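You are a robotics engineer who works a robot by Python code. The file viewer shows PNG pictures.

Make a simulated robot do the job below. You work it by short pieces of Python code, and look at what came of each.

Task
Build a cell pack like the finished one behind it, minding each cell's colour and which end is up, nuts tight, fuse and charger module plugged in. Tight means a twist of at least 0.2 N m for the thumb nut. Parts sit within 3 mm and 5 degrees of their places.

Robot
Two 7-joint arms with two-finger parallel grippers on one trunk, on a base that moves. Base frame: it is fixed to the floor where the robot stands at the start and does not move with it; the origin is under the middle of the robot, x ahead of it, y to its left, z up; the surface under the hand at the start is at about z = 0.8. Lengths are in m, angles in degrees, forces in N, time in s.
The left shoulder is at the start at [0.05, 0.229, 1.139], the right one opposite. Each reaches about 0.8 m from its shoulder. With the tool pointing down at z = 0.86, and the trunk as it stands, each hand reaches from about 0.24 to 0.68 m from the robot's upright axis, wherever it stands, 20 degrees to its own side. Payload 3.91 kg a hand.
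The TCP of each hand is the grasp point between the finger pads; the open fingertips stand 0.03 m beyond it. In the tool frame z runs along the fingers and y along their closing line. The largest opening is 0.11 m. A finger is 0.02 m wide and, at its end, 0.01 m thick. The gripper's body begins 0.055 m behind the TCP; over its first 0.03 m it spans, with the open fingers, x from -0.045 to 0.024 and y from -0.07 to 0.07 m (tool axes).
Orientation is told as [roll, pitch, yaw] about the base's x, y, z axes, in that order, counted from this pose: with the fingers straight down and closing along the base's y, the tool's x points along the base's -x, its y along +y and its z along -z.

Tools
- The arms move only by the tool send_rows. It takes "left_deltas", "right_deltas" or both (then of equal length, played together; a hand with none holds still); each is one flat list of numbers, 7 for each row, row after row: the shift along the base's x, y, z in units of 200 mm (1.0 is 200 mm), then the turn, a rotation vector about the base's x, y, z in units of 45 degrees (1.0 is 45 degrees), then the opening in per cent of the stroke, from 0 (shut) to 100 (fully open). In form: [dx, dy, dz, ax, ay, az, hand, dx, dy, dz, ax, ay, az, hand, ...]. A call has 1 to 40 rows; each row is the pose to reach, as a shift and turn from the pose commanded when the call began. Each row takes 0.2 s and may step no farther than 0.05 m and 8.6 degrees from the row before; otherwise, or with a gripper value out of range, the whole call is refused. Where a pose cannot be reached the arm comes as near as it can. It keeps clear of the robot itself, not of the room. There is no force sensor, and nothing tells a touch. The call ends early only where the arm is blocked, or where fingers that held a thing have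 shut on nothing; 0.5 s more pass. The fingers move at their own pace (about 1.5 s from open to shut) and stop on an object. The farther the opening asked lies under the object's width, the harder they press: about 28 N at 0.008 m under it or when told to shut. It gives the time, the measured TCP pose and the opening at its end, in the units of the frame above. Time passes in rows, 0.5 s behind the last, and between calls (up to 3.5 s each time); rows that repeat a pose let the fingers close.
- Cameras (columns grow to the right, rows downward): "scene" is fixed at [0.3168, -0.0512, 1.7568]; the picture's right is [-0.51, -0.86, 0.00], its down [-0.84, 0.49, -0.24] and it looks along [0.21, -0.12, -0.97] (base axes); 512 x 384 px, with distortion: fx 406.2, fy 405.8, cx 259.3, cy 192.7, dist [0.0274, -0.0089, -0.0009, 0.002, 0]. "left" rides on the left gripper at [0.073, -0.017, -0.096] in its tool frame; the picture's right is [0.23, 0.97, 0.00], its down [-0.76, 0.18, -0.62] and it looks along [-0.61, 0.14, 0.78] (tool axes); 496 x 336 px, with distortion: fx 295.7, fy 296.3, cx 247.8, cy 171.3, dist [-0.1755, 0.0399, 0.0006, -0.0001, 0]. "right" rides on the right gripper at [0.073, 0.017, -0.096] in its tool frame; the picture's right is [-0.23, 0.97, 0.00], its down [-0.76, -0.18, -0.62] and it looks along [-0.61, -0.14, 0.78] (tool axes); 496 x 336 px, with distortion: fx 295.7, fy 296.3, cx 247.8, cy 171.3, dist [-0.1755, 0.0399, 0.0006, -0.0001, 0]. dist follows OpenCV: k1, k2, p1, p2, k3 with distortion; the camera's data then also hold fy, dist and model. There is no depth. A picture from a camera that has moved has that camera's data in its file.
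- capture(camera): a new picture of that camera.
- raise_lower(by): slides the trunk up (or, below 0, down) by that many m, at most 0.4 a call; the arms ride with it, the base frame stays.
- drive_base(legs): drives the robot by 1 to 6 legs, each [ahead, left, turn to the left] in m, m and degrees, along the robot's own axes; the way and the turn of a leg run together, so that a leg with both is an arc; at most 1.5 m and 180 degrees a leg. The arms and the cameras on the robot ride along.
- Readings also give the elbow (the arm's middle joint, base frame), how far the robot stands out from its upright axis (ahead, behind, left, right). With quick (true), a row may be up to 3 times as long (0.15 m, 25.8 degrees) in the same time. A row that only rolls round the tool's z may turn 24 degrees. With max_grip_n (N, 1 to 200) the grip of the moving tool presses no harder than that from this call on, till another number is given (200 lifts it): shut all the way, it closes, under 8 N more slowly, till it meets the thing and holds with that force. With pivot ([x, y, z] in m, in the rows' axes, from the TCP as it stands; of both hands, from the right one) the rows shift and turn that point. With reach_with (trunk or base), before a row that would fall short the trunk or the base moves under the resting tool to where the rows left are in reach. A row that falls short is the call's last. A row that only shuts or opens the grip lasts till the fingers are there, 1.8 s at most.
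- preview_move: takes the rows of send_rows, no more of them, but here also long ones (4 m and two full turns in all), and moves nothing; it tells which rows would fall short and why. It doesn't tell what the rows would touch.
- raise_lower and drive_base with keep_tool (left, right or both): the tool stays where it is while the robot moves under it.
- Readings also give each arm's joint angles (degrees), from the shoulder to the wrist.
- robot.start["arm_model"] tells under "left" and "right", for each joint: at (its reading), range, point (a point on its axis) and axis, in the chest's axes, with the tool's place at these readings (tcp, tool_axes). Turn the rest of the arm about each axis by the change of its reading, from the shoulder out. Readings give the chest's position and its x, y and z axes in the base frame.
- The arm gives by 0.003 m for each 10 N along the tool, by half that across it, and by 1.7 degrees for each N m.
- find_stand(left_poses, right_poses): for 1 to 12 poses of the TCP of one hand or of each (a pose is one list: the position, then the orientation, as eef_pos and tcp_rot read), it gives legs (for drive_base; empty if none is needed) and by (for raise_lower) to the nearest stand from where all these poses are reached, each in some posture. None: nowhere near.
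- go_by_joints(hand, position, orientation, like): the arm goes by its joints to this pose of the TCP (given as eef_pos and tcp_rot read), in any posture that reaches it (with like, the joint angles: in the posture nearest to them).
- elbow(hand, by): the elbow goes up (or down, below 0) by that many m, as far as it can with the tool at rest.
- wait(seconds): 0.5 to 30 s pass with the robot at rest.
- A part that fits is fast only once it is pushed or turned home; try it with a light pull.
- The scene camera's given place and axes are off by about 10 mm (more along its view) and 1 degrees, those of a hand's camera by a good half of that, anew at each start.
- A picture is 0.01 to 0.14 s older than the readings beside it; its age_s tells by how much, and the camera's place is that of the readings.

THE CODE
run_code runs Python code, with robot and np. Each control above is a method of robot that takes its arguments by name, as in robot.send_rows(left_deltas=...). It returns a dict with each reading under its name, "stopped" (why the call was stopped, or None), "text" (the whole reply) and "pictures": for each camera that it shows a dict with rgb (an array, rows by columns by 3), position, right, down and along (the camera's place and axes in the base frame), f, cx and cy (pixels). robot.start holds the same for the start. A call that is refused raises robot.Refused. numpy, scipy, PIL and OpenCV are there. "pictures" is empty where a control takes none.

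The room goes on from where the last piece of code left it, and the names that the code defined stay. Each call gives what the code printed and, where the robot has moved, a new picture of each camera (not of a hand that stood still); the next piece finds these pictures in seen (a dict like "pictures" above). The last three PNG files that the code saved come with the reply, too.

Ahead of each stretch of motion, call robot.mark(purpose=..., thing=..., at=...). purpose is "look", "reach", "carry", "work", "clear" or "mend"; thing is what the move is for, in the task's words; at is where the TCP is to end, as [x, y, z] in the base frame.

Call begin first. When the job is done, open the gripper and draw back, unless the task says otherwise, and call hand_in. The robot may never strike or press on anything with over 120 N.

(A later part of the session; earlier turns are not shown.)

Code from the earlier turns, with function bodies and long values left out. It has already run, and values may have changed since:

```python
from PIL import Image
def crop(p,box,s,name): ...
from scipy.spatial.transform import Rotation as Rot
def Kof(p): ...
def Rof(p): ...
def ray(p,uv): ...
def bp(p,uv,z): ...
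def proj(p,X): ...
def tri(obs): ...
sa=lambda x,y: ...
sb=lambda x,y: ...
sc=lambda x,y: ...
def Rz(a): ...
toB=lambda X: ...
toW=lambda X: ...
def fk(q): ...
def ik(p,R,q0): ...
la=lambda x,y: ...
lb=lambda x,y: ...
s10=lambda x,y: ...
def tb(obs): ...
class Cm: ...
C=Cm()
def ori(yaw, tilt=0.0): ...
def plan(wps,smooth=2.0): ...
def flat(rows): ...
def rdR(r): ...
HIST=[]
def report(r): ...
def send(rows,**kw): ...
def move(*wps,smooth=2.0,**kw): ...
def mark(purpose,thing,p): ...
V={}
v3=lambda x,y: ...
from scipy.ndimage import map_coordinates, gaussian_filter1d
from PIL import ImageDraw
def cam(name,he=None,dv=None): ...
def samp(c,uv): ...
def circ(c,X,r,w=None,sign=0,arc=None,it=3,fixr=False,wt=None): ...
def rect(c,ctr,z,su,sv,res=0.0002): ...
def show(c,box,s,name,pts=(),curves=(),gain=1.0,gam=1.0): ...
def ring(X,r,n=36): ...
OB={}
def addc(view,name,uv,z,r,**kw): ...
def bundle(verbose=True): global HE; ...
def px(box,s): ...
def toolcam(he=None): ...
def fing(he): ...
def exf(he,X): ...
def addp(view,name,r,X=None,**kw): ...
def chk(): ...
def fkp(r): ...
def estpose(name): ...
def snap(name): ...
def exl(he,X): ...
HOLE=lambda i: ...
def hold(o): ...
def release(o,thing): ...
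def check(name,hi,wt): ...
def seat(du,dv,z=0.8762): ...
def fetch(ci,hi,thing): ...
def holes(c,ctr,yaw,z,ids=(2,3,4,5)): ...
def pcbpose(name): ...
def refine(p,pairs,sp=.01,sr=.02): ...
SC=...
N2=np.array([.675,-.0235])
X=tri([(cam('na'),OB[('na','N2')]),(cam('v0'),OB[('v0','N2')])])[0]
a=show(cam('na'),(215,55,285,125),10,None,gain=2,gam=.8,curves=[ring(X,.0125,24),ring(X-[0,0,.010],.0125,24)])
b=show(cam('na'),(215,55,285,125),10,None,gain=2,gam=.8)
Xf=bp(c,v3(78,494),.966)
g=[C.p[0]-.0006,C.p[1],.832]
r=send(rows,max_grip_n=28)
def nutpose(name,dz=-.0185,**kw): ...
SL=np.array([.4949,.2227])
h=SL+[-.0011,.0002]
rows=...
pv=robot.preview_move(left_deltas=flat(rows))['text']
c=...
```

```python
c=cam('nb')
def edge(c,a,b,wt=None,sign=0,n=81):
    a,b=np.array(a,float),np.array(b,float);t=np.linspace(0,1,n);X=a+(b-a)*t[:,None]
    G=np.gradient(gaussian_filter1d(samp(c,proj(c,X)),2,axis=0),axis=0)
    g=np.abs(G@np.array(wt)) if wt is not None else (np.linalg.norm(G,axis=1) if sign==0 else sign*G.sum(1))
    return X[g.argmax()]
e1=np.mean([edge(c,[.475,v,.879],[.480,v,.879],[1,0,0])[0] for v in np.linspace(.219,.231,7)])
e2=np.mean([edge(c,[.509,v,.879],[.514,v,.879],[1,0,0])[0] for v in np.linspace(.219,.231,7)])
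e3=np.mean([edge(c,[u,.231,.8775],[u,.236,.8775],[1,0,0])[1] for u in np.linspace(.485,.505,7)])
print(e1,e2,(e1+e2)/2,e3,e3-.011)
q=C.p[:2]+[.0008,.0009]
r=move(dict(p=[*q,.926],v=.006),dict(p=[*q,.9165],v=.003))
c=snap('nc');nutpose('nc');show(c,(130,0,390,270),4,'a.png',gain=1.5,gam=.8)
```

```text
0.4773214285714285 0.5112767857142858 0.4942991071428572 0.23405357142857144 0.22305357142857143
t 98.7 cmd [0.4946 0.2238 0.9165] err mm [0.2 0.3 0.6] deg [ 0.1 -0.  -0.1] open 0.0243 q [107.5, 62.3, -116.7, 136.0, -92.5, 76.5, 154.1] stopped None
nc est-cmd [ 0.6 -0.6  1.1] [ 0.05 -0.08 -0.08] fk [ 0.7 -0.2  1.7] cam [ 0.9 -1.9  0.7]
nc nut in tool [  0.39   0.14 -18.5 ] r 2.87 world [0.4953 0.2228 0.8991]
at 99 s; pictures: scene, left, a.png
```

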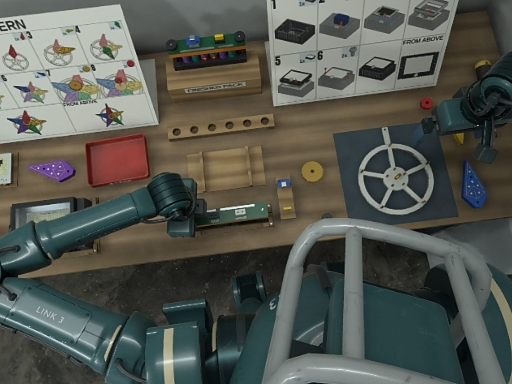

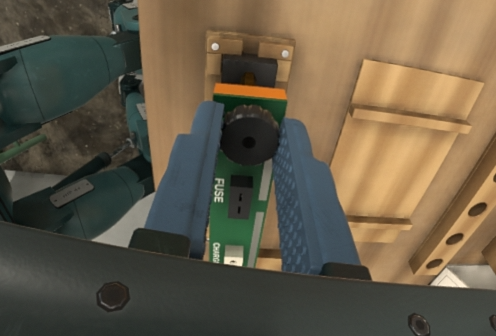

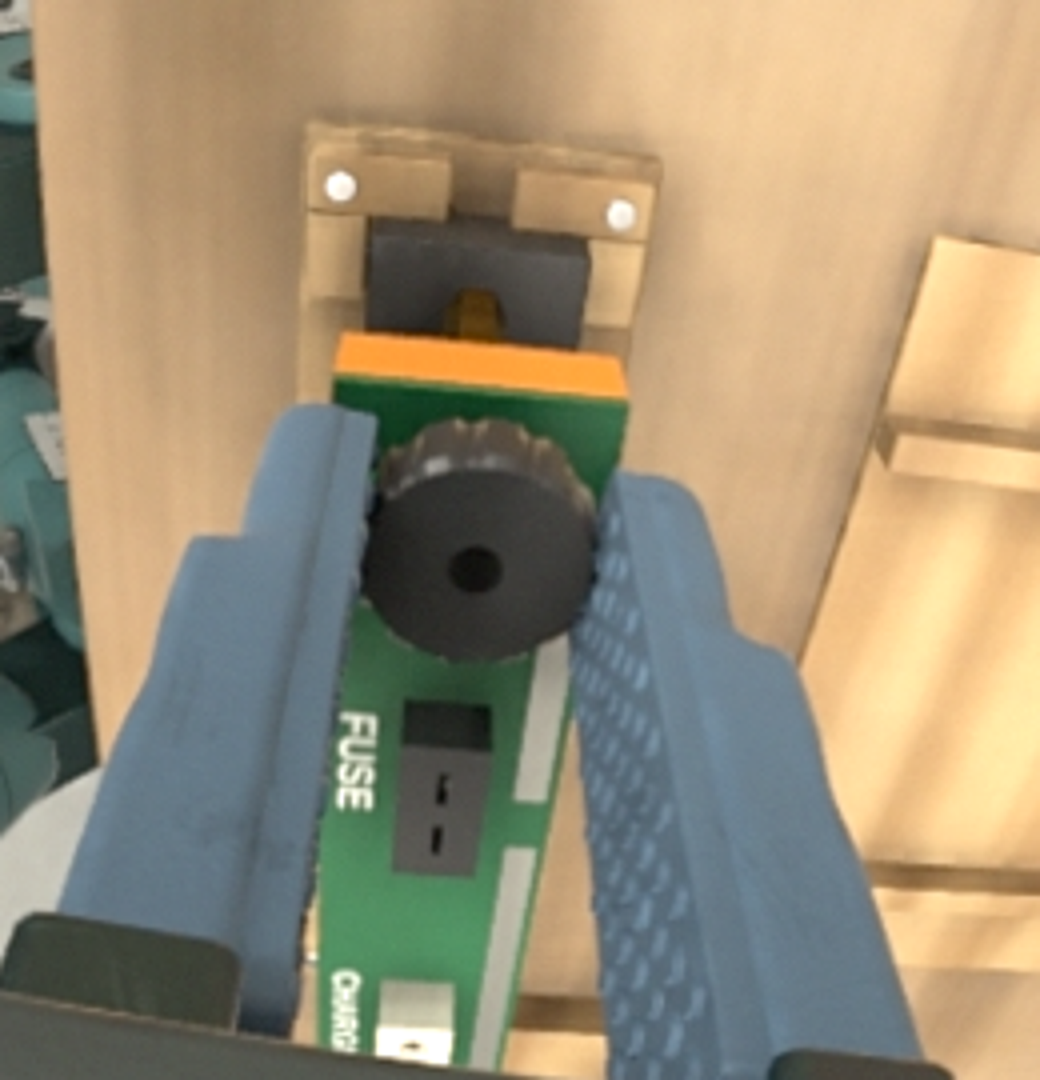

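```python
r=move(dict(p=[C.p[0]-.0003,C.p[1],.9125],v=.003),smooth=1)
c=snap('nd');nutpose('nd');show(c,(130,0,390,270),4,'a.png',gain=1.5,gam=.8)
def boardm(k):
    c=cam(k)
    e1=np.mean([edge(c,[.475,v,.879],[.480,v,.879],[1,0,0])[0] for v in np.linspace(.229,.232,7)])
    e2=np.mean([edge(c,[.509,v,.879],[.514,v,.879],[1,0,0])[0] for v in np.linspace(.226,.232,7)])
    e3=np.mean([edge(c,[u,.231,.8775],[u,.236,.8775],[1,0,0])[1] for u in np.linspace(.485,.505,7)])
    print(k,np.array([e1,e2,(e1+e2)/2,e2-e1,e3]),V[k]['p'])
for k in ('nb','nc','nd'):boardm(k)
```

```text
t 99.6 cmd [0.4943 0.2238 0.9125] err mm [ 0.  -0.5  0.4] deg [ 0.   0.1 -0.1] open 0.0243 q [106.8, 62.1, -117.0, 135.8, -93.2, 76.0, 154.2] stopped None
nd est-cmd [ 0.4 -1.3  0.7] [-0.02  0.04 -0.11] fk [ 1.  -0.6  1.2] cam [ 0.2 -2.9  0.4]
nd nut in tool [  0.61   0.32 -18.5 ] r 2.7 world [0.495  0.2219 0.8947]
nb [0.4774 0.5113 0.4944 0.0338 0.2341] [0.4937 0.2221 0.9404]
nc [0.4787 0.5119 0.4953 0.0332 0.2341] [0.4952 0.2232 0.9176]
nd [0.4791 0.5112 0.4951 0.0321 0.2338] [0.4947 0.2225 0.9132]
at 100 s; pictures: scene, left, a.png
```

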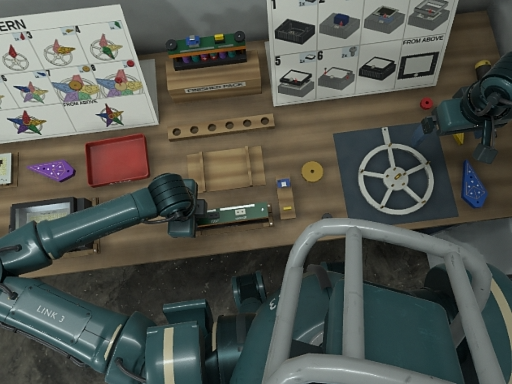

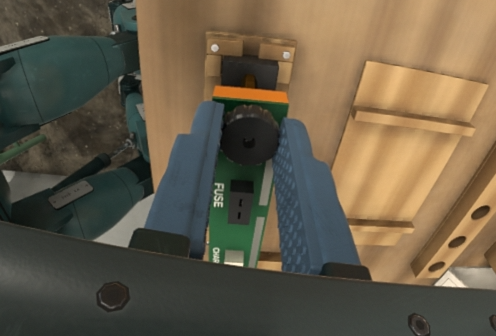

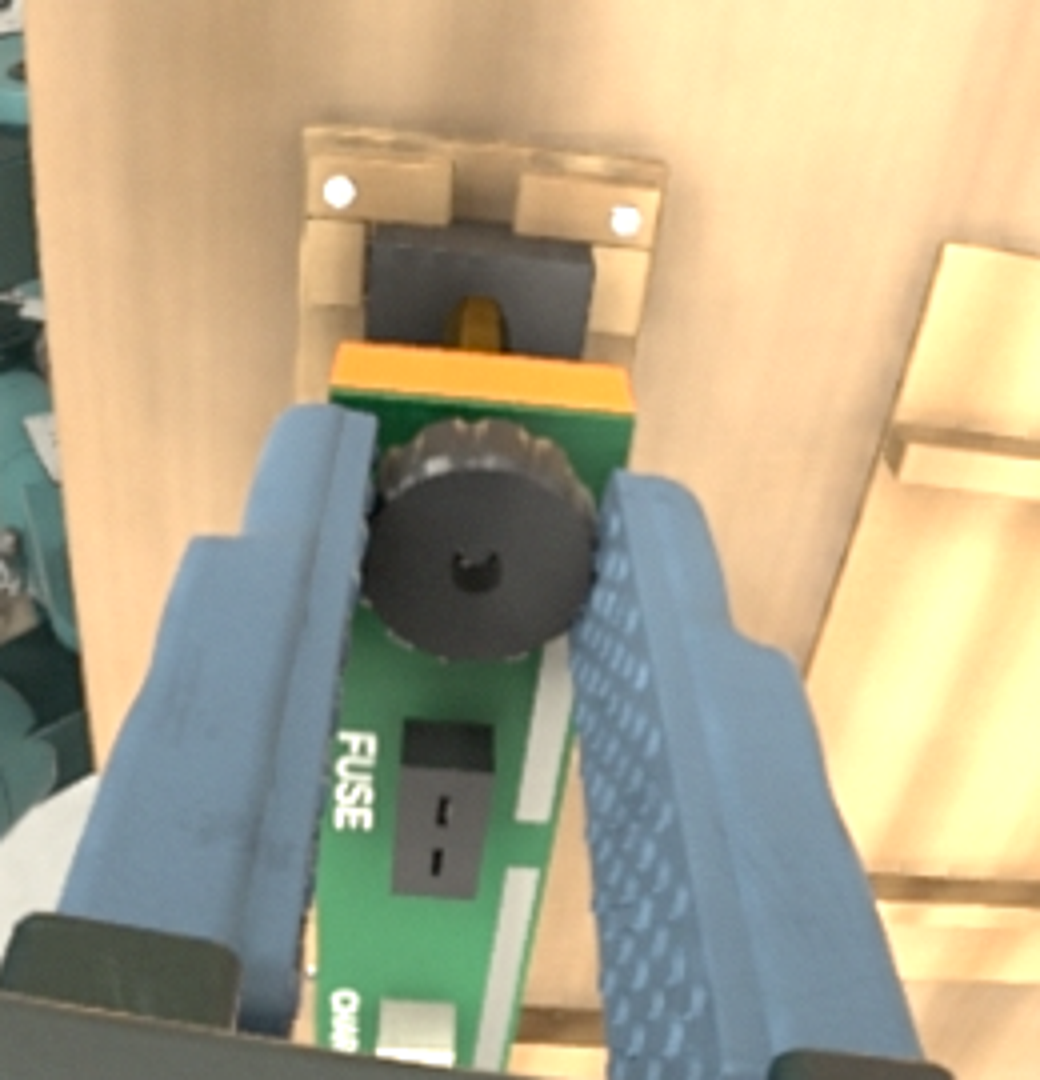

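```python
mark("work","thumb nut",[*C.p[:2],.909])
r=move(dict(p=[C.p[0],C.p[1],.9090],v=.003),smooth=1)
c=snap('ne');nutpose('ne');show(c,(130,0,390,270),4,'a.png',gain=1.5,gam=.8)
A=px((130,0),4)
def nails(k):
    c=cam(k);a=circ(c,[.4728,.2395,.8158],.0022,wt=[0,0,-1],w=.0018)[0];b=circ(c,[.517,.239,.8158],.0022,wt=[0,0,-1],w=.0018)[0];print(k,a,b,np.linalg.norm(a-b).round(5))
for k in ('nb','nc','nd','ne'):nails(k)
```

```text
t 100.3 cmd [0.4943 0.2238 0.909 ] err mm [-0.1 -0.6  3.8] deg [ 0.   0.  -0.1] open 0.0243 q [106.6, 62.1, -117.0, 135.7, -93.4, 76.0, 154.2] stopped None
ne est-cmd [ 0.5 -1.1  3.8] [ 0.01 -0.02 -0.08] fk [ 1.3 -0.1  3.7] cam [ 0.1 -2.8  3.8]
ne nut in tool [  0.59   0.34 -18.5 ] r 2.66 world [0.4951 0.2221 0.8943]
nb [0.4723 0.2386 0.8158] [0.5163 0.2382 0.8158] 0.04401
nc [0.4727 0.2385 0.8158] [0.5168 0.2381 0.8158] 0.0441
nd [0.4722 0.2381 0.8158] [0.5164 0.2377 0.8158] 0.04422
ne [0.4724 0.2384 0.8158] [0.5165 0.238  0.8158] 0.04411
at 100 s; pictures: scene, a.png
```

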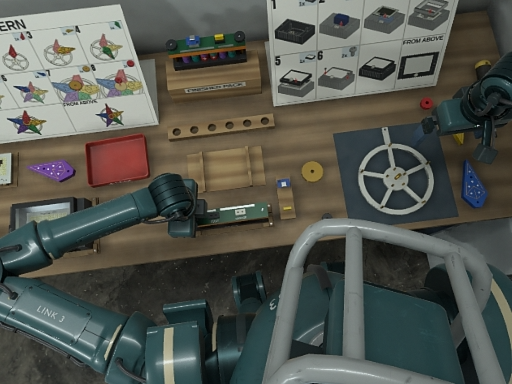

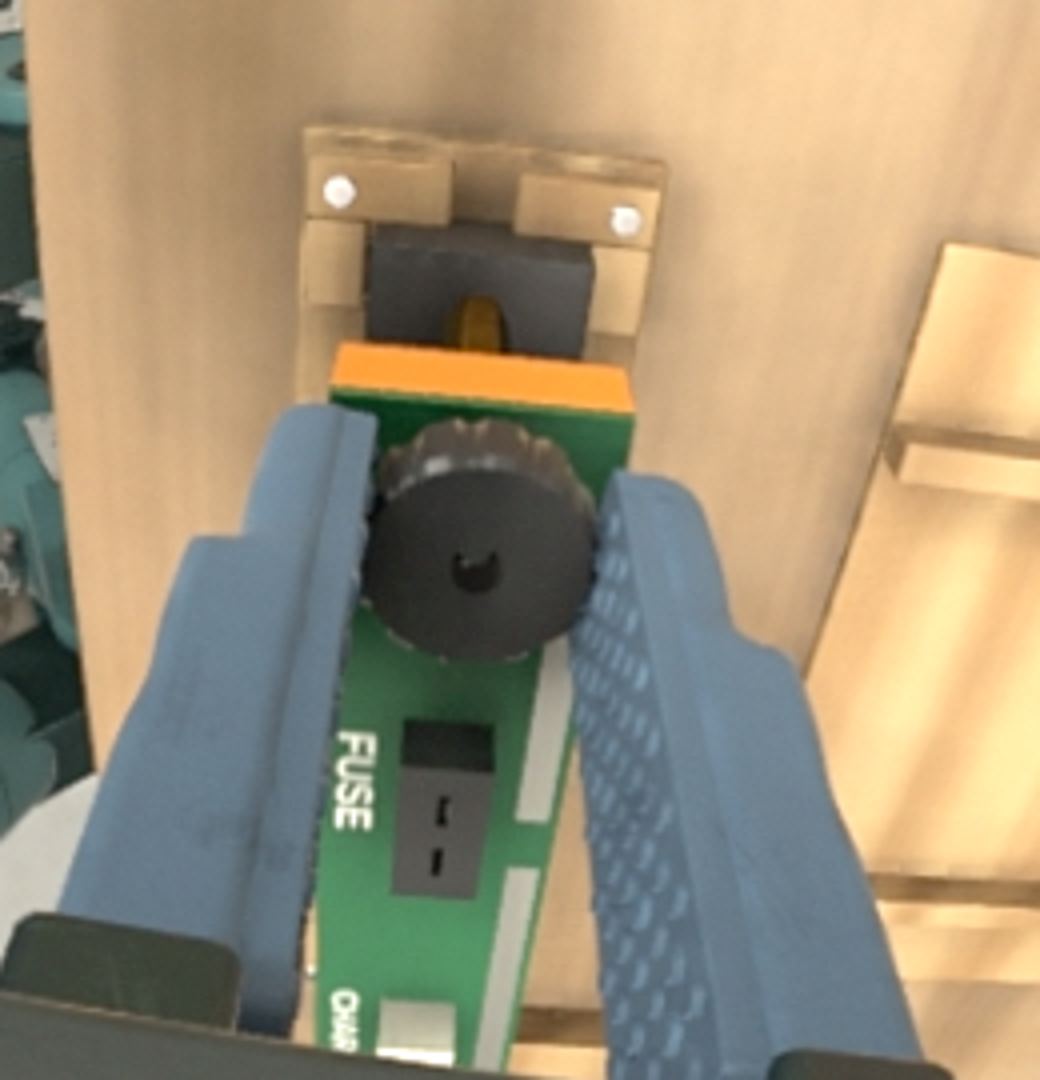

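```python
C.yaw=262.
def rollrows(total,step,o):
    n=int(np.ceil(abs(total)/step))+1;w=np.r_[.5,np.ones(n-2),.5] if n>2 else np.ones(n);a=np.cumsum(w)/w.sum()*total
    return [[0,0,0,0,0,x/45,o/.11*100] for x in a]
def sendraw(rows,preview=True,**kw):
    f=[float(x) for r_ in rows for x in r_]
    if preview:
        pv=robot.preview_move(left_deltas=f)['text']
        assert 'every row' in pv,pv
    r=robot.send_rows(left_deltas=f,**kw);l=rows[-1]
    C.p=C.p+toB(np.array(l[:3])*.2);C.yaw+=l[5]*45;C.R=ori(C.yaw);C.o=l[6]*.0011;C.r=r
    HIST.append((C.p.copy(),C.R.copy(),C.o,{k:v for k,v in r.items() if k!='pictures'}));report(r)
    if r['stopped']: print(r['text']);raise RuntimeError('stopped')
    return r
sendraw(rollrows(-180,18,0),max_grip_n=20)
c=snap('nf');nutpose('nf');show(c,(130,0,390,270),4,'a.png',gain=1.5,gam=.8)
```

```text
t 102.9 cmd [0.4943 0.2238 0.909 ] err mm [ 0.1 -0.6  3.4] deg [-0.  -0.1  0.3] open 0.0244 q [108.4, 61.7, -119.3, 135.7, -93.2, 74.7, -25.6] stopped None
nf est-cmd [ 0.8 -0.6  3. ] [-0.06 -0.02  0.22] fk [ 1.3 -0.2  2.6] cam [ 1.  -1.1  3.3]
nf nut in tool [  0.33   0.16 -18.5 ] r 2.84 world [0.495  0.2236 0.8935]
at 103 s; pictures: scene, left, a.png
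```

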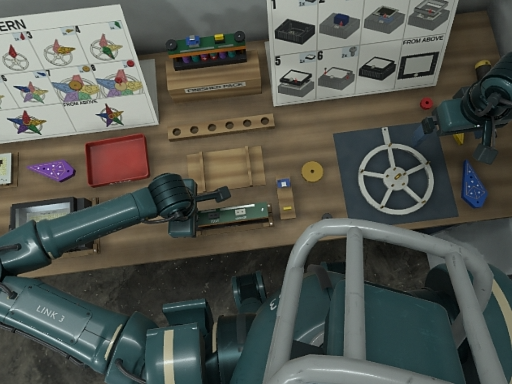

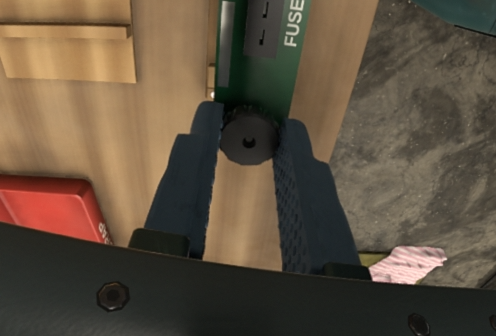

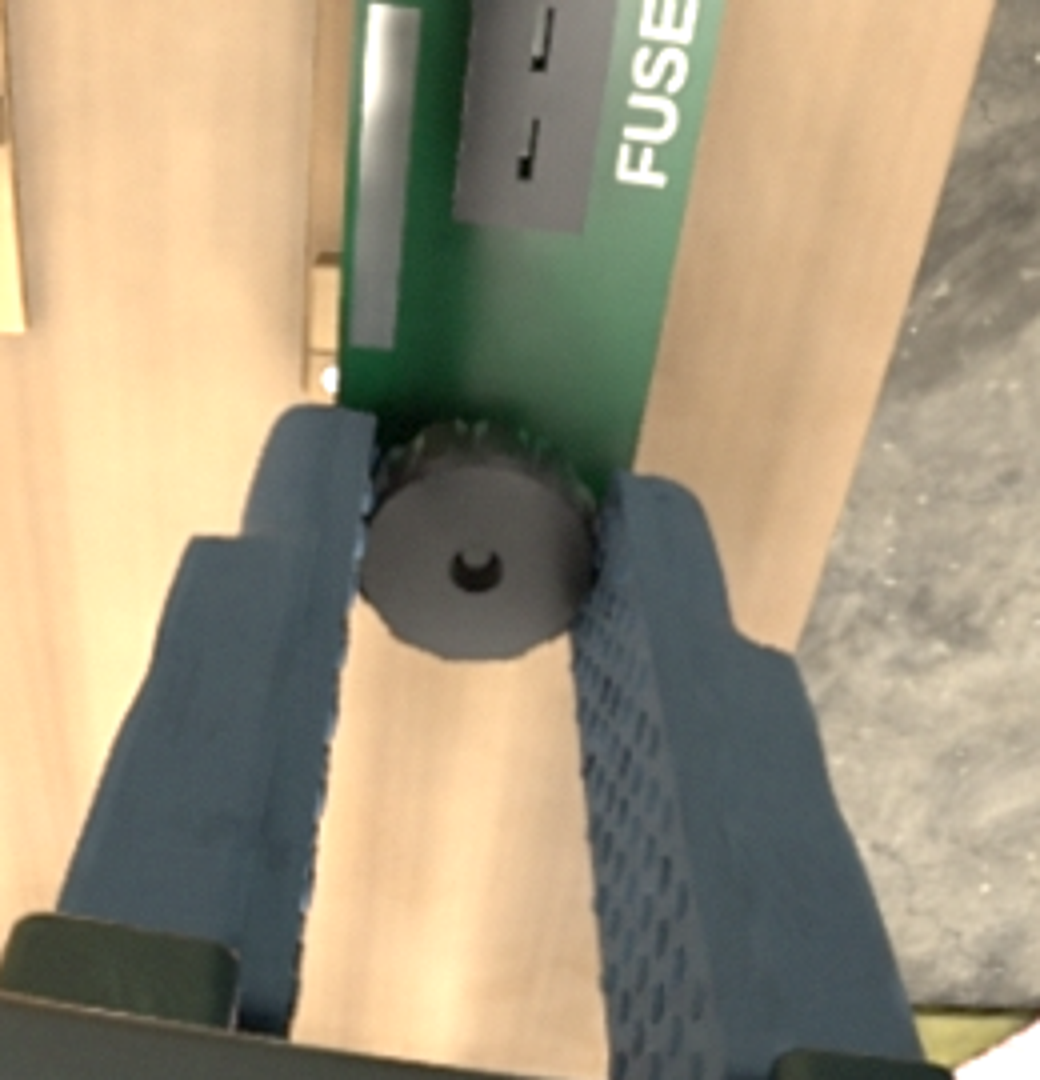

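```python
sendraw(rollrows(-132,18,0))
c=snap('nh');nutpose('nh');show(c,(130,0,390,270),4,'a.png',gain=1.5,gam=.8)
def nutrow(ks,name='b.png',gain=2.2): Image.fromarray(np.hstack([show(cam(k),(210,95,290,175),5,None,gain=gain,gam=.8) for k in ks])).save(name)
nutrow(['ne','nf','nh'])
```

```text
t 105.0 cmd [0.4943 0.2238 0.909 ] err mm [1.8 0.1 2.2] deg [-0.1  0.2  0.4] open 0.0244 q [110.4, 61.2, -121.6, 135.6, -92.7, 73.4, -157.7] stopped None
nh est-cmd [ 1.5 -0.5  2.7] [-0.2   0.08  0.29] fk [ 1.4 -0.2  2.4] cam [ 1.3 -1.5  3.8]
nh nut in tool [  0.4    0.09 -18.5 ] r 2.83 world [0.4961 0.223  0.8932]
at 105 s; pictures: scene, left, a.png, b.png
```

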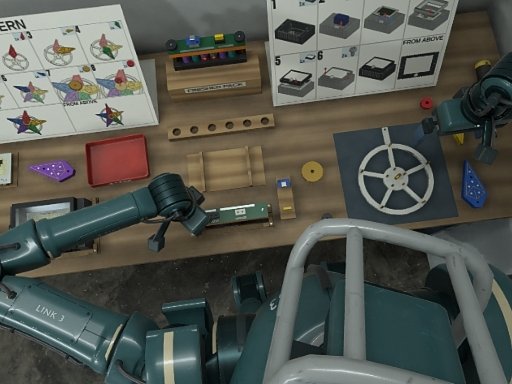

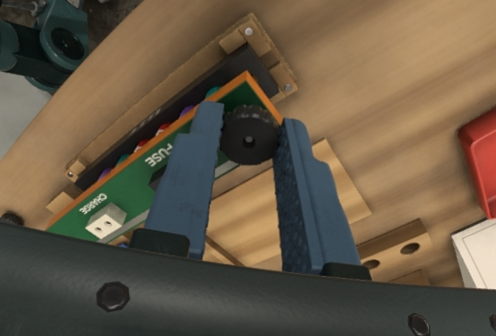

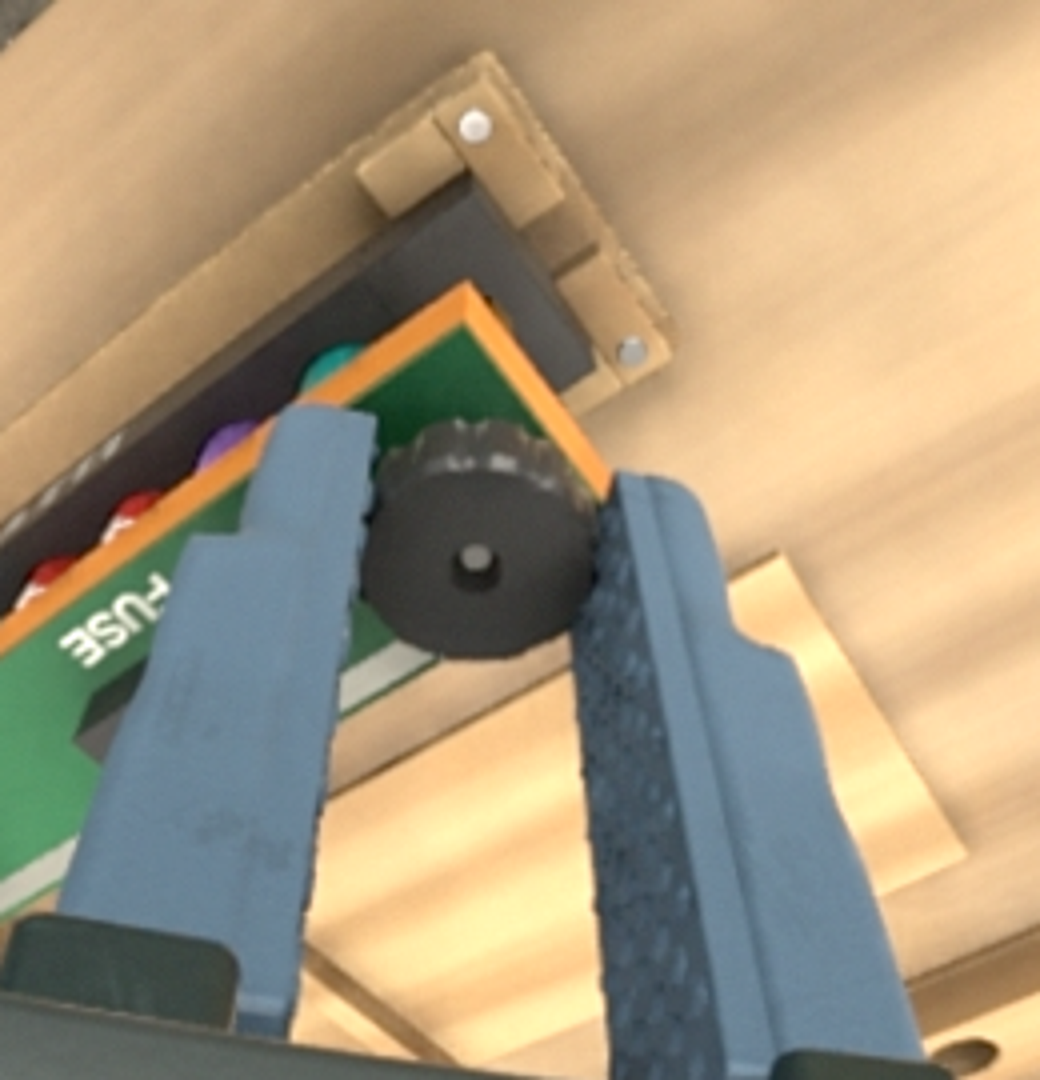

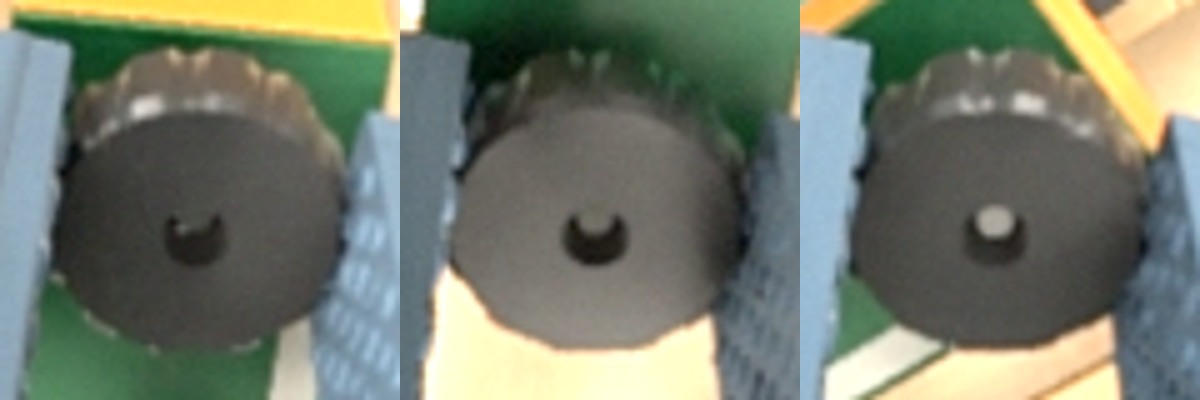

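```python
def regrip(back,o=.033):
    a=rollrows(back,22,o)
    rows=[[0,0,0,0,0,0,o/.0011]]+a+[a[-1][:6]+[0]]
    return rows
def cat(a,b): return a+[[*(np.array(x[:6])+a[-1][:6]),x[6]] for x in b]
sendraw(cat(regrip(312),rollrows(-312,19,0)),preview=False)
c=snap('ni');nutpose('ni',-.017);nutrow(['ne','nh','ni'])
```

```text
t 113.6 cmd [0.4943 0.2238 0.909 ] err mm [ 1.  -0.4 -0.5] deg [ 0.2  0.1 -0.3] open 0.0253 q [110.7, 60.6, -122.3, 135.6, -92.9, 73.2, -157.6] stopped None
ni est-cmd [ 1.4 -0.7  0.6] [ 0.11  0.09 -0.2 ] fk [ 0.9 -0.6  0.9] cam [ 2.2 -1.1  1.3]
ni nut in tool [  1.17   0.21 -17.  ] r 2.93 world [0.4965 0.2224 0.8926]
at 114 s; pictures: scene, left, b.png
```

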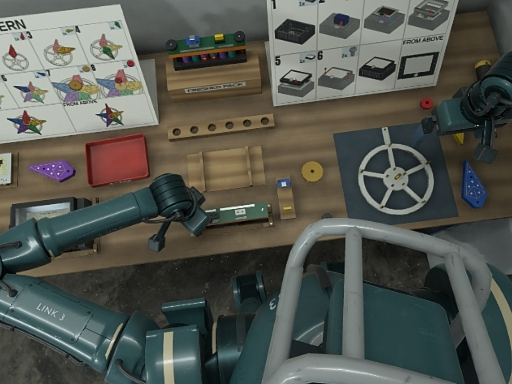

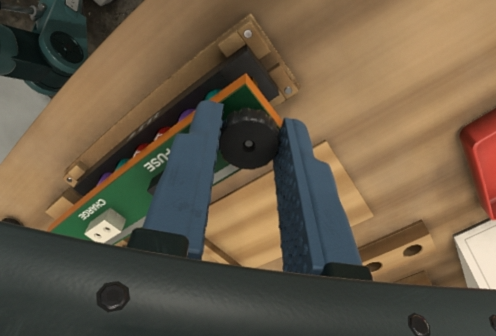

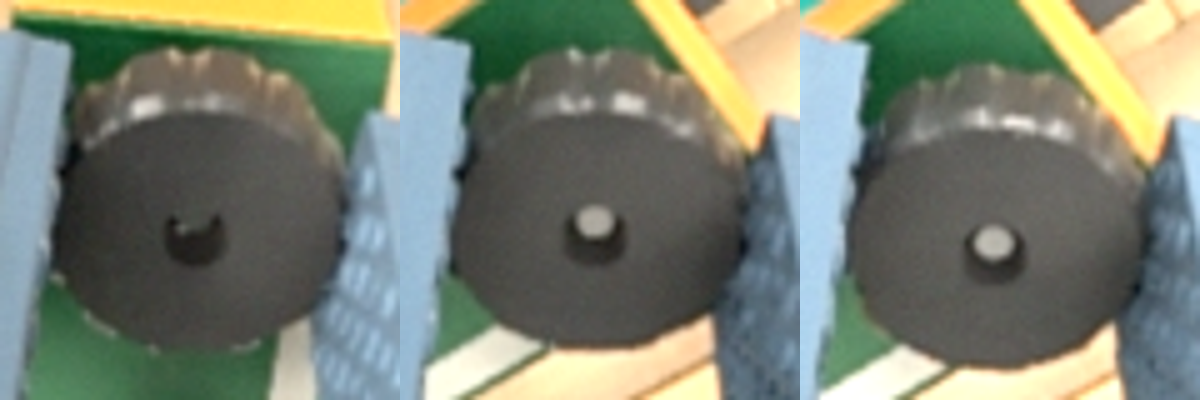

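```python
sendraw(cat(regrip(312),rollrows(-312,19,0)),preview=False)
c=snap('nj');nutpose('nj',-.017);nutrow(['nh','ni','nj'])
```

```text
t 122.8 cmd [0.4943 0.2238 0.909 ] err mm [ 0.6 -0.4 -0.5] deg [-0.1  0.1  0.1] open 0.025 q [110.1, 61.0, -121.9, 135.7, -93.3, 73.3, -157.4] stopped None
nj est-cmd [ 0.3 -0.2 -0.2] [-0.07  0.07  0.06] fk [ 0.5 -0.  -0.2] cam [-0.2 -0.3 -0. ]
nj nut in tool [  1.11   0.22 -17.  ] r 2.86 world [0.4955 0.2229 0.8918]
at 123 s; pictures: scene, b.png
```

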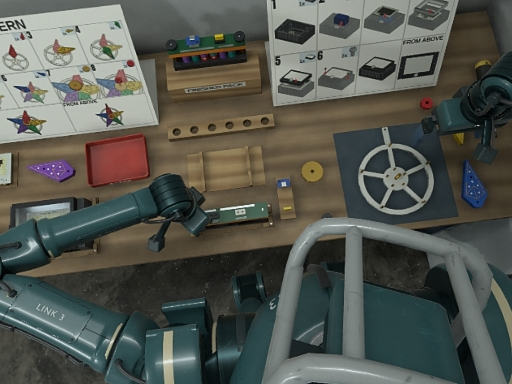

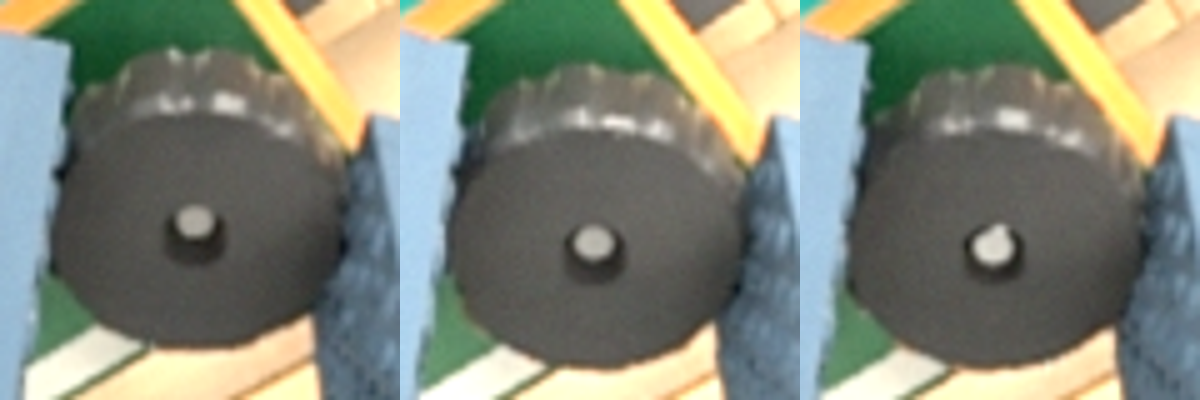

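```python
def lag(r):
    R=Rot.from_matrix([fkp(r)[1],rdR(r)]).mean().as_matrix();return np.degrees(Rot.from_matrix(R@C.R.T).as_rotvec())[2]
r=sendraw(cat(regrip(312),rollrows(-160,19,0)),preview=False);snap('nk0');ks=['nk0'];print('lag',lag(r))
for i in (1,2):
    if lag(r)>.5:break
    r=sendraw(rollrows(-76,16,0),preview=False);snap('nk%d'%i);ks.append('nk%d'%i);print('lag',lag(r))
nutrow(ks)
```

```text
t 130.0 cmd [0.4943 0.2238 0.909 ] err mm [ 0.4 -0.8  0. ] deg [-0.2 -0.1 -0.5] open 0.0244 q [108.4, 61.6, -120.0, 135.9, -93.9, 74.1, -5.9] stopped None
nk0 est-cmd [-0.1 -0.7  0.2] [-0.14 -0.16 -0.5 ] fk [ 0.4 -0.4 -0.2] cam [-1.3 -0.9  0.9]
lag -0.488630507560238
t 131.7 cmd [0.4943 0.2238 0.909 ] err mm [ 0.4 -0.9 -0.1] deg [-0.1 -0.  -0. ] open 0.0244 q [109.3, 61.2, -121.1, 135.8, -93.6, 73.6, -81.5] stopped None
nk1 est-cmd [ 0.4 -0.7 -0.2] [-0.07 -0.02 -0.08] fk [ 0.2 -0.5 -0.6] cam [ 0.7 -0.6  0.3]
lag -0.05364711215808748
t 133.2 cmd [0.4943 0.2238 0.909 ] err mm [ 0.5 -0.9 -0.2] deg [-0.1  0.2 -0.2] open 0.0244 q [110.5, 60.9, -122.1, 135.7, -93.0, 73.2, -157.7] stopped None
nk2 est-cmd [ 0.7 -0.8  0.4] [-0.09  0.12 -0.18] fk [ 0.6 -0.4  0.8] cam [ 0.9 -1.3  0.5]
lag -0.17871536511269742
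at 133 s; pictures: scene, b.png
```

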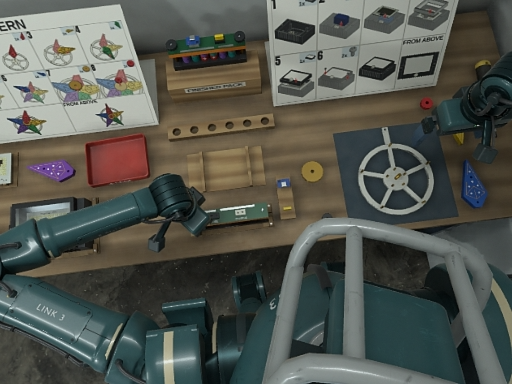

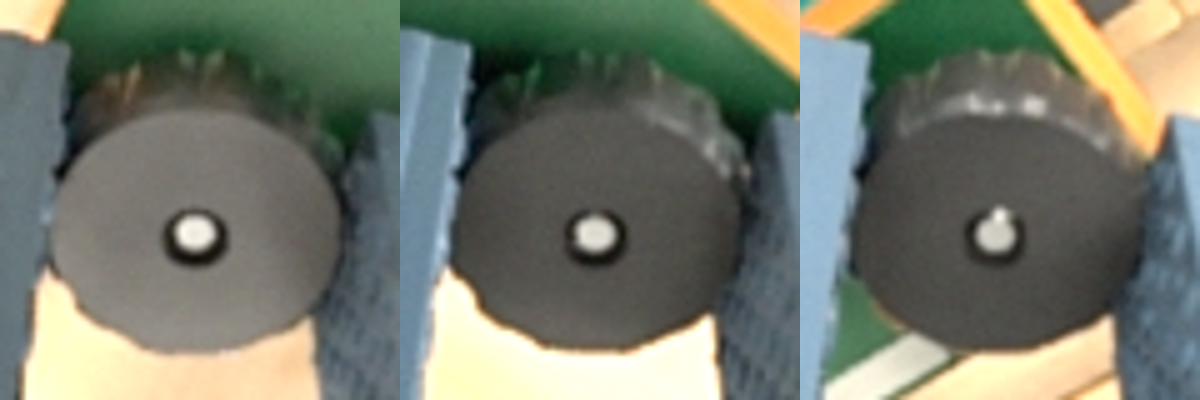

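```python
def rollsoft(total,step,o):
    tail=np.array([.66,.33,.12]);n=max(1,int(np.ceil(abs(total)/step-.5-tail.sum())));w=np.r_[.5,np.ones(n),tail];a=np.cumsum(w)/w.sum()*total
    return [[0,0,0,0,0,x/45,o/.11*100] for x in a]
r=sendraw(cat(regrip(270),rollsoft(-110,17,0)),preview=False);snap('nl0');ks=['nk2','nl0'];print('lag',lag(r))
nutrow(ks)
```

```text
t 139.6 cmd [0.4943 0.2238 0.909 ] err mm [ 0.6 -1.1  0.3] deg [-0.2  0.  -0.2] open 0.0244 q [108.8, 61.6, -120.0, 135.8, -93.2, 74.2, 2.1] stopped None
nl0 est-cmd [ 0.2 -0.8  1. ] [-0.22  0.07 -0.24] fk [ 0.4 -0.5  1.6] cam [-0.5 -0.7  1. ]
lag -0.1961369730985033
at 140 s; pictures: scene, left, b.png
```

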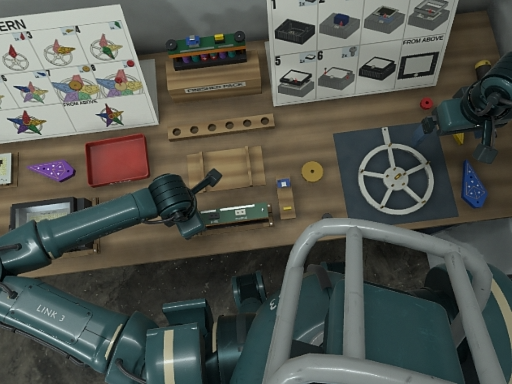

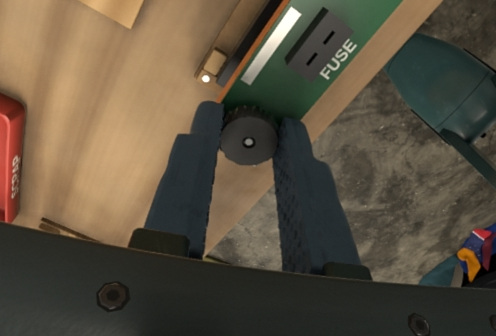

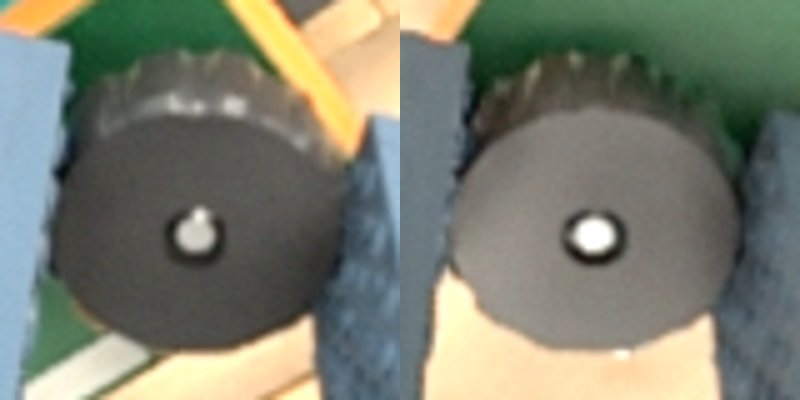

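```python
def tcam(k):
    c=toolcam();c['rgb']=V[k]['pic']['rgb'];return c
def tipdepth(k):
    c=tcam(k);a=circ(c,[.0005,.0002,-.0185],.0028,sign=1,w=.0009,arc=(-110,115),fixr=True,it=4)
    b=circ(c,a[0]-[.0005,0,0],.0016,sign=-1,w=.0009,arc=(-110,115),it=4)
    o=circ(c,a[0],.0127,w=.0012,arc=(-55,60),fixr=True)
    print(k,'hole',(a[0][:2]*1e3).round(2),'outer',(o[0][:2]*1e3).round(2),'tip',(b[0][:2]*1e3).round(2),round(b[1]*1e3,2),'tip above top mm',round((b[0][0]-a[0][0])*1e3/.625,2),'open',V[k]['r']['left_opening'])
ks=['nh','ni','nj','nk0','nk1','nk2','nl0']
for k in ks:tipdepth(k)
def nutrect(ks,name):
    ims=[np.clip((rect(tcam(k),(0,0),-.0185,.036,.03,.0001)/255.*2.2)**.8*255,0,255).astype(np.uint8) for k in ks]
    while len(ims)%4:ims.append(ims[0]*0)
    Image.fromarray(np.vstack([np.hstack(ims[i:i+4]) for i in range(0,len(ims),4)])).save(name)
nutrect(['nf']+ks,'a.png')
```

```text
nh hole [0.47 0.13] outer [-0.38  0.08] tip [-1.22 -0.19] 1.49 tip above top mm -2.71 open 0.0244
ni hole [2.4  0.49] outer [1.75 0.43] tip [0.81 0.2 ] 1.6 tip above top mm -2.55 open 0.0253
nj hole [2.28 0.54] outer [1.71 0.32] tip [1.24 0.22] 1.64 tip above top mm -1.66 open 0.025
nk0 hole [0.51 0.23] outer [ 0.01 -0.05] tip [-0.09  0.1 ] 1.59 tip above top mm -0.96 open 0.0244
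nk1 hole [0.52 0.25] outer [-0.05  0.03] tip [0.02 0.14] 1.59 tip above top mm -0.79 open 0.0244
nk2 hole [0.58 0.19] outer [-0.18  0.24] tip [0.1  0.18] 1.57 tip above top mm -0.78 open 0.0244
nl0 hole [0.39 0.09] outer [-0.27 -0.17] tip [0.13 0.06] 1.61 tip above top mm -0.41 open 0.0244
at 140 s; pictures: a.png
```

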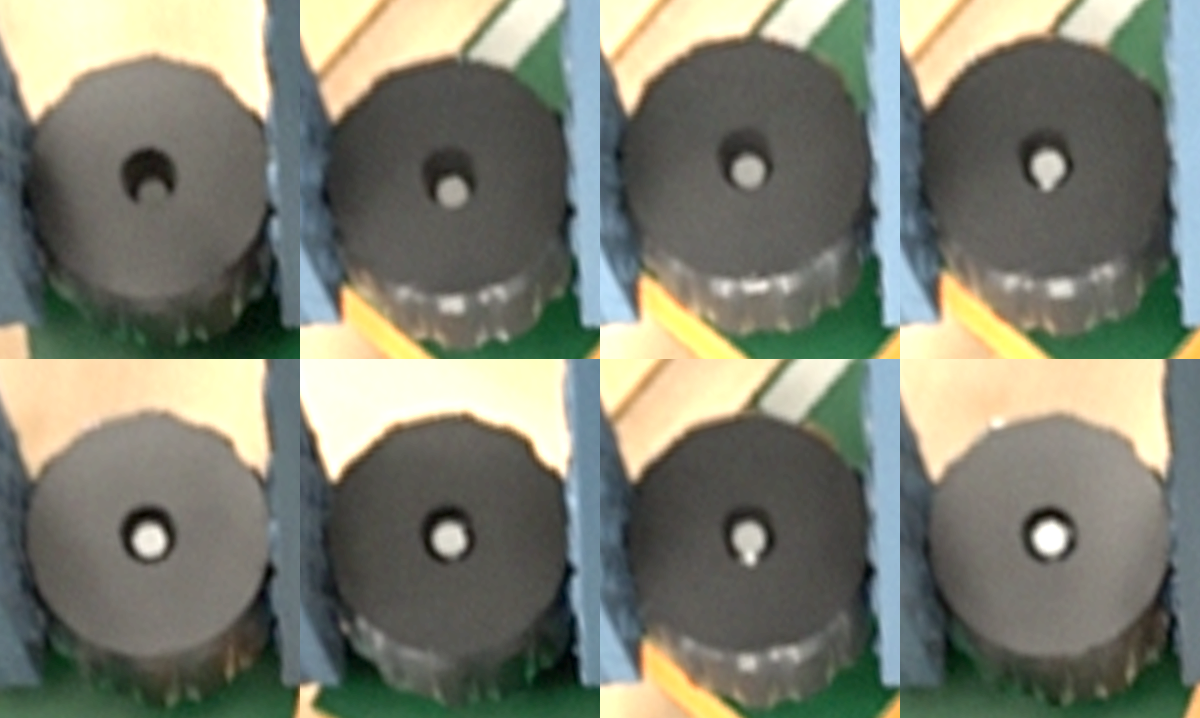

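```python
r=sendraw(rollsoft(-92,17,0),preview=False);snap('nl1');ks=['nl0','nl1'];print('lag',lag(r));tipdepth('nl1')
if lag(r)<.35:
    r=sendraw(rollsoft(-68,15,0),preview=False);snap('nl2');ks.append('nl2');print('lag',lag(r));tipdepth('nl2')
nutrect(ks,'a.png')
```

```text
t 141.5 cmd [0.4943 0.2238 0.909 ] err mm [ 0.4 -0.9  0.1] deg [-0.1  0.1  0.2] open 0.0244 q [110.6, 60.9, -122.3, 135.8, -93.1, 73.1, -89.3] stopped None
nl1 est-cmd [ 0.6 -0.7  0.5] [-0.07  0.05  0.12] fk [ 0.2 -0.4  0.5] cam [ 1.3 -0.9  1.1]
lag 0.17622279225400084
nl1 hole [-0.02  0.1 ] outer [-0.61 -0.15] tip [0.02 0.04] 1.57 tip above top mm 0.05 open 0.0244
t 143.5 cmd [0.4943 0.2238 0.909 ] err mm [ 0.3 -0.4  0.2] deg [-0.3  0.2  0.4] open 0.0251 q [110.1, 61.2, -121.7, 135.7, -93.0, 73.4, -157.4] stopped None
nl2 est-cmd [-0.1 -0.5  0.7] [-0.23  0.16  0.36] fk [0.2 0.1 0.6] cam [-1.  -1.3  1.5]
lag 0.37793869753324716
nl2 hole [0.66 0.13] outer [-0.02 -0.  ] tip [0.69 0.04] 1.55 tip above top mm 0.05 open 0.0251
at 144 s; pictures: scene, left, a.png
```

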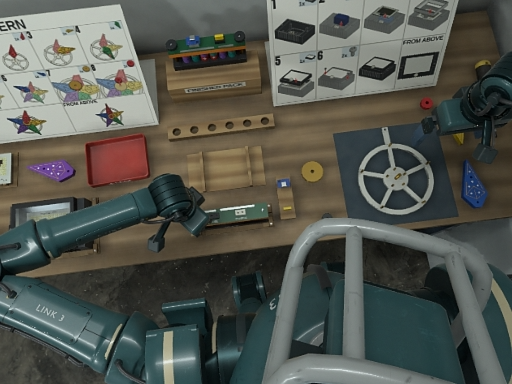

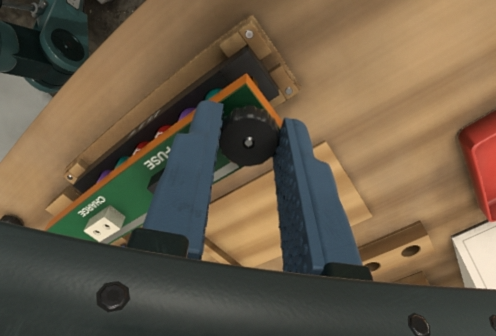

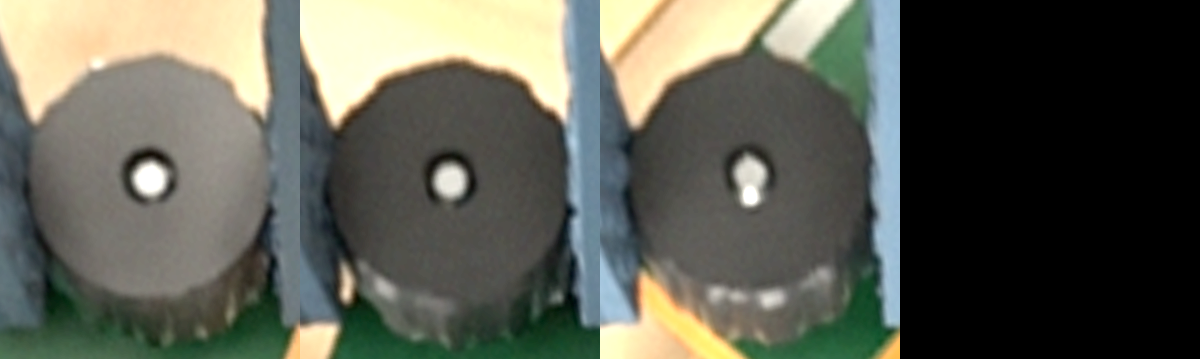

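```python
rows=[[0,0,0,0,0,-a/45,0] for a in (0.3,1,3,5,7,8,8.5)]
r=sendraw(rows,max_grip_n=200);snap('nm');print('lag',lag(r));tipdepth('nm')
nutrect(['nl1','nl2','nm'],'a.png')
Image.fromarray(np.hstack([np.clip((rect(cam(k),V[k]['p'],.8913,.036,.036,.0001)/255.*2.2)**.8*255,0,255).astype(np.uint8) for k in ('nl1','nl2','nm')])).save('b.png')
```

```text
t 145.1 cmd [0.4943 0.2238 0.909 ] err mm [ 0.5 -0.5 -0.2] deg [-0.1  0.1  0.3] open 0.025 q [111.3, 60.7, -123.2, 135.7, -92.9, 72.6, -165.7] stopped None
nm est-cmd [ 0.3 -0.5  0.6] [-0.11  0.12  0.34] fk [ 0.3 -0.1  0. ] cam [-0.  -1.2  2.3]
lag 0.33902544653394634
nm hole [0.79 0.14] outer [ 0.23 -0.19] tip [0.68 0.09] 1.55 tip above top mm -0.18 open 0.025
at 145 s; pictures: scene, left, a.png, b.png
```

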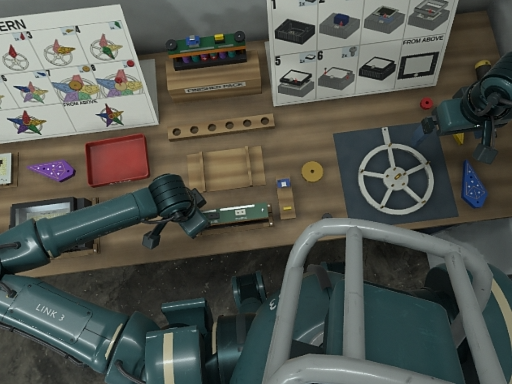

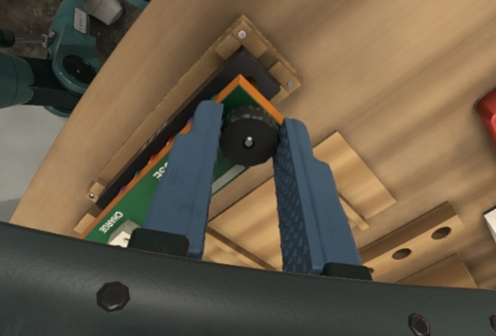

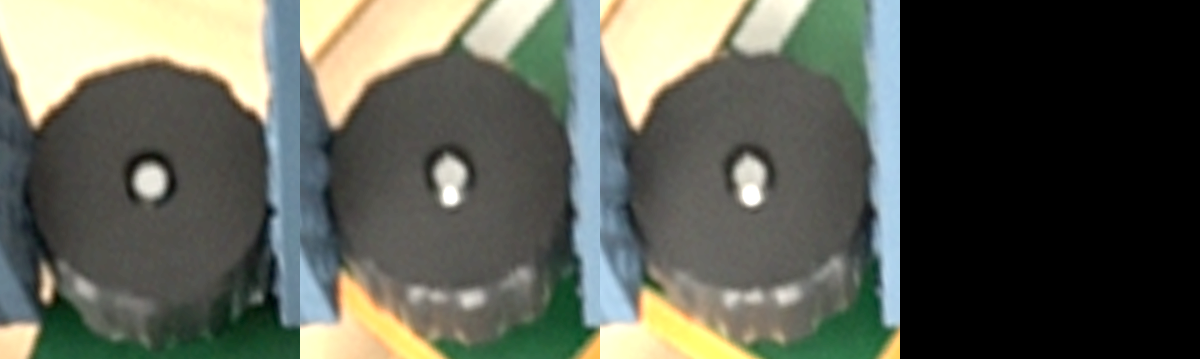

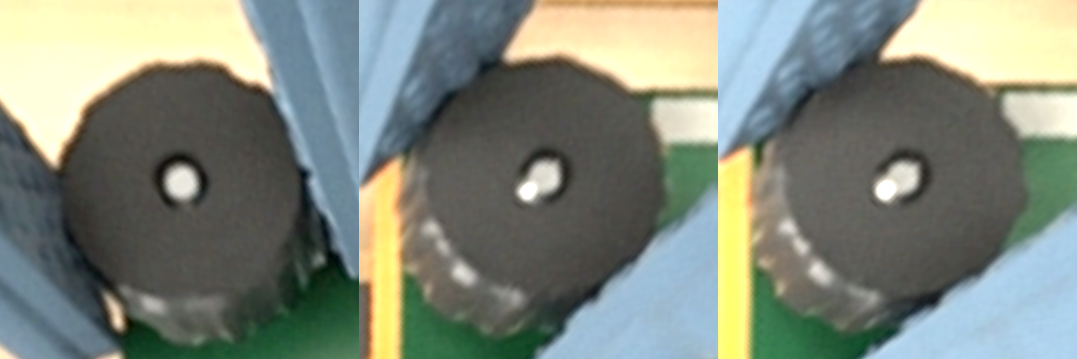

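```python
def unwrap(k,dz=-.0185):
    c=tcam(k);a=circ(c,[.0005,.0002,dz],.0028,sign=1,w=.0009,arc=(-110,115),fixr=True,it=4)[0]
    an=np.radians(np.arange(-70,70,.25));rr=np.arange(.015,.0105,-.00005)
    Pn=a+np.stack([np.outer(rr,np.cos(an)),np.outer(rr,np.sin(an)),0*np.outer(rr,an)],-1)
    I=samp(c,proj(c,Pn.reshape(-1,3)).reshape(len(rr),len(an),2))
    zz=np.linspace(.002,-.015,len(rr));Pn=a+np.stack([-.0128*np.outer(0*zz+1,np.cos(an)),-.0128*np.outer(0*zz+1,np.sin(an)),np.outer(zz,0*an+1)],-1)
    J=samp(c,proj(c,Pn.reshape(-1,3)).reshape(len(rr),len(an),2))
    im=Image.fromarray(np.clip(np.hstack([I*1.8,J*3.5]),0,255).astype(np.uint8));d=ImageDraw.Draw(im);d.text((5,70),k,fill=(255,255,0))
    for x in (280,840):d.line([x,0,x,8],fill=(255,0,0));d.line([x,82,x,90],fill=(255,0,0))
    return np.array(im)
Image.fromarray(np.vstack([unwrap(k) for k in ['ng','nf','nh','ni','nj','nk0','nk1','nk2','nl0','nl1','nl2','nm']])).save('a.png')
```

```text
at 145 s; pictures: a.png
```

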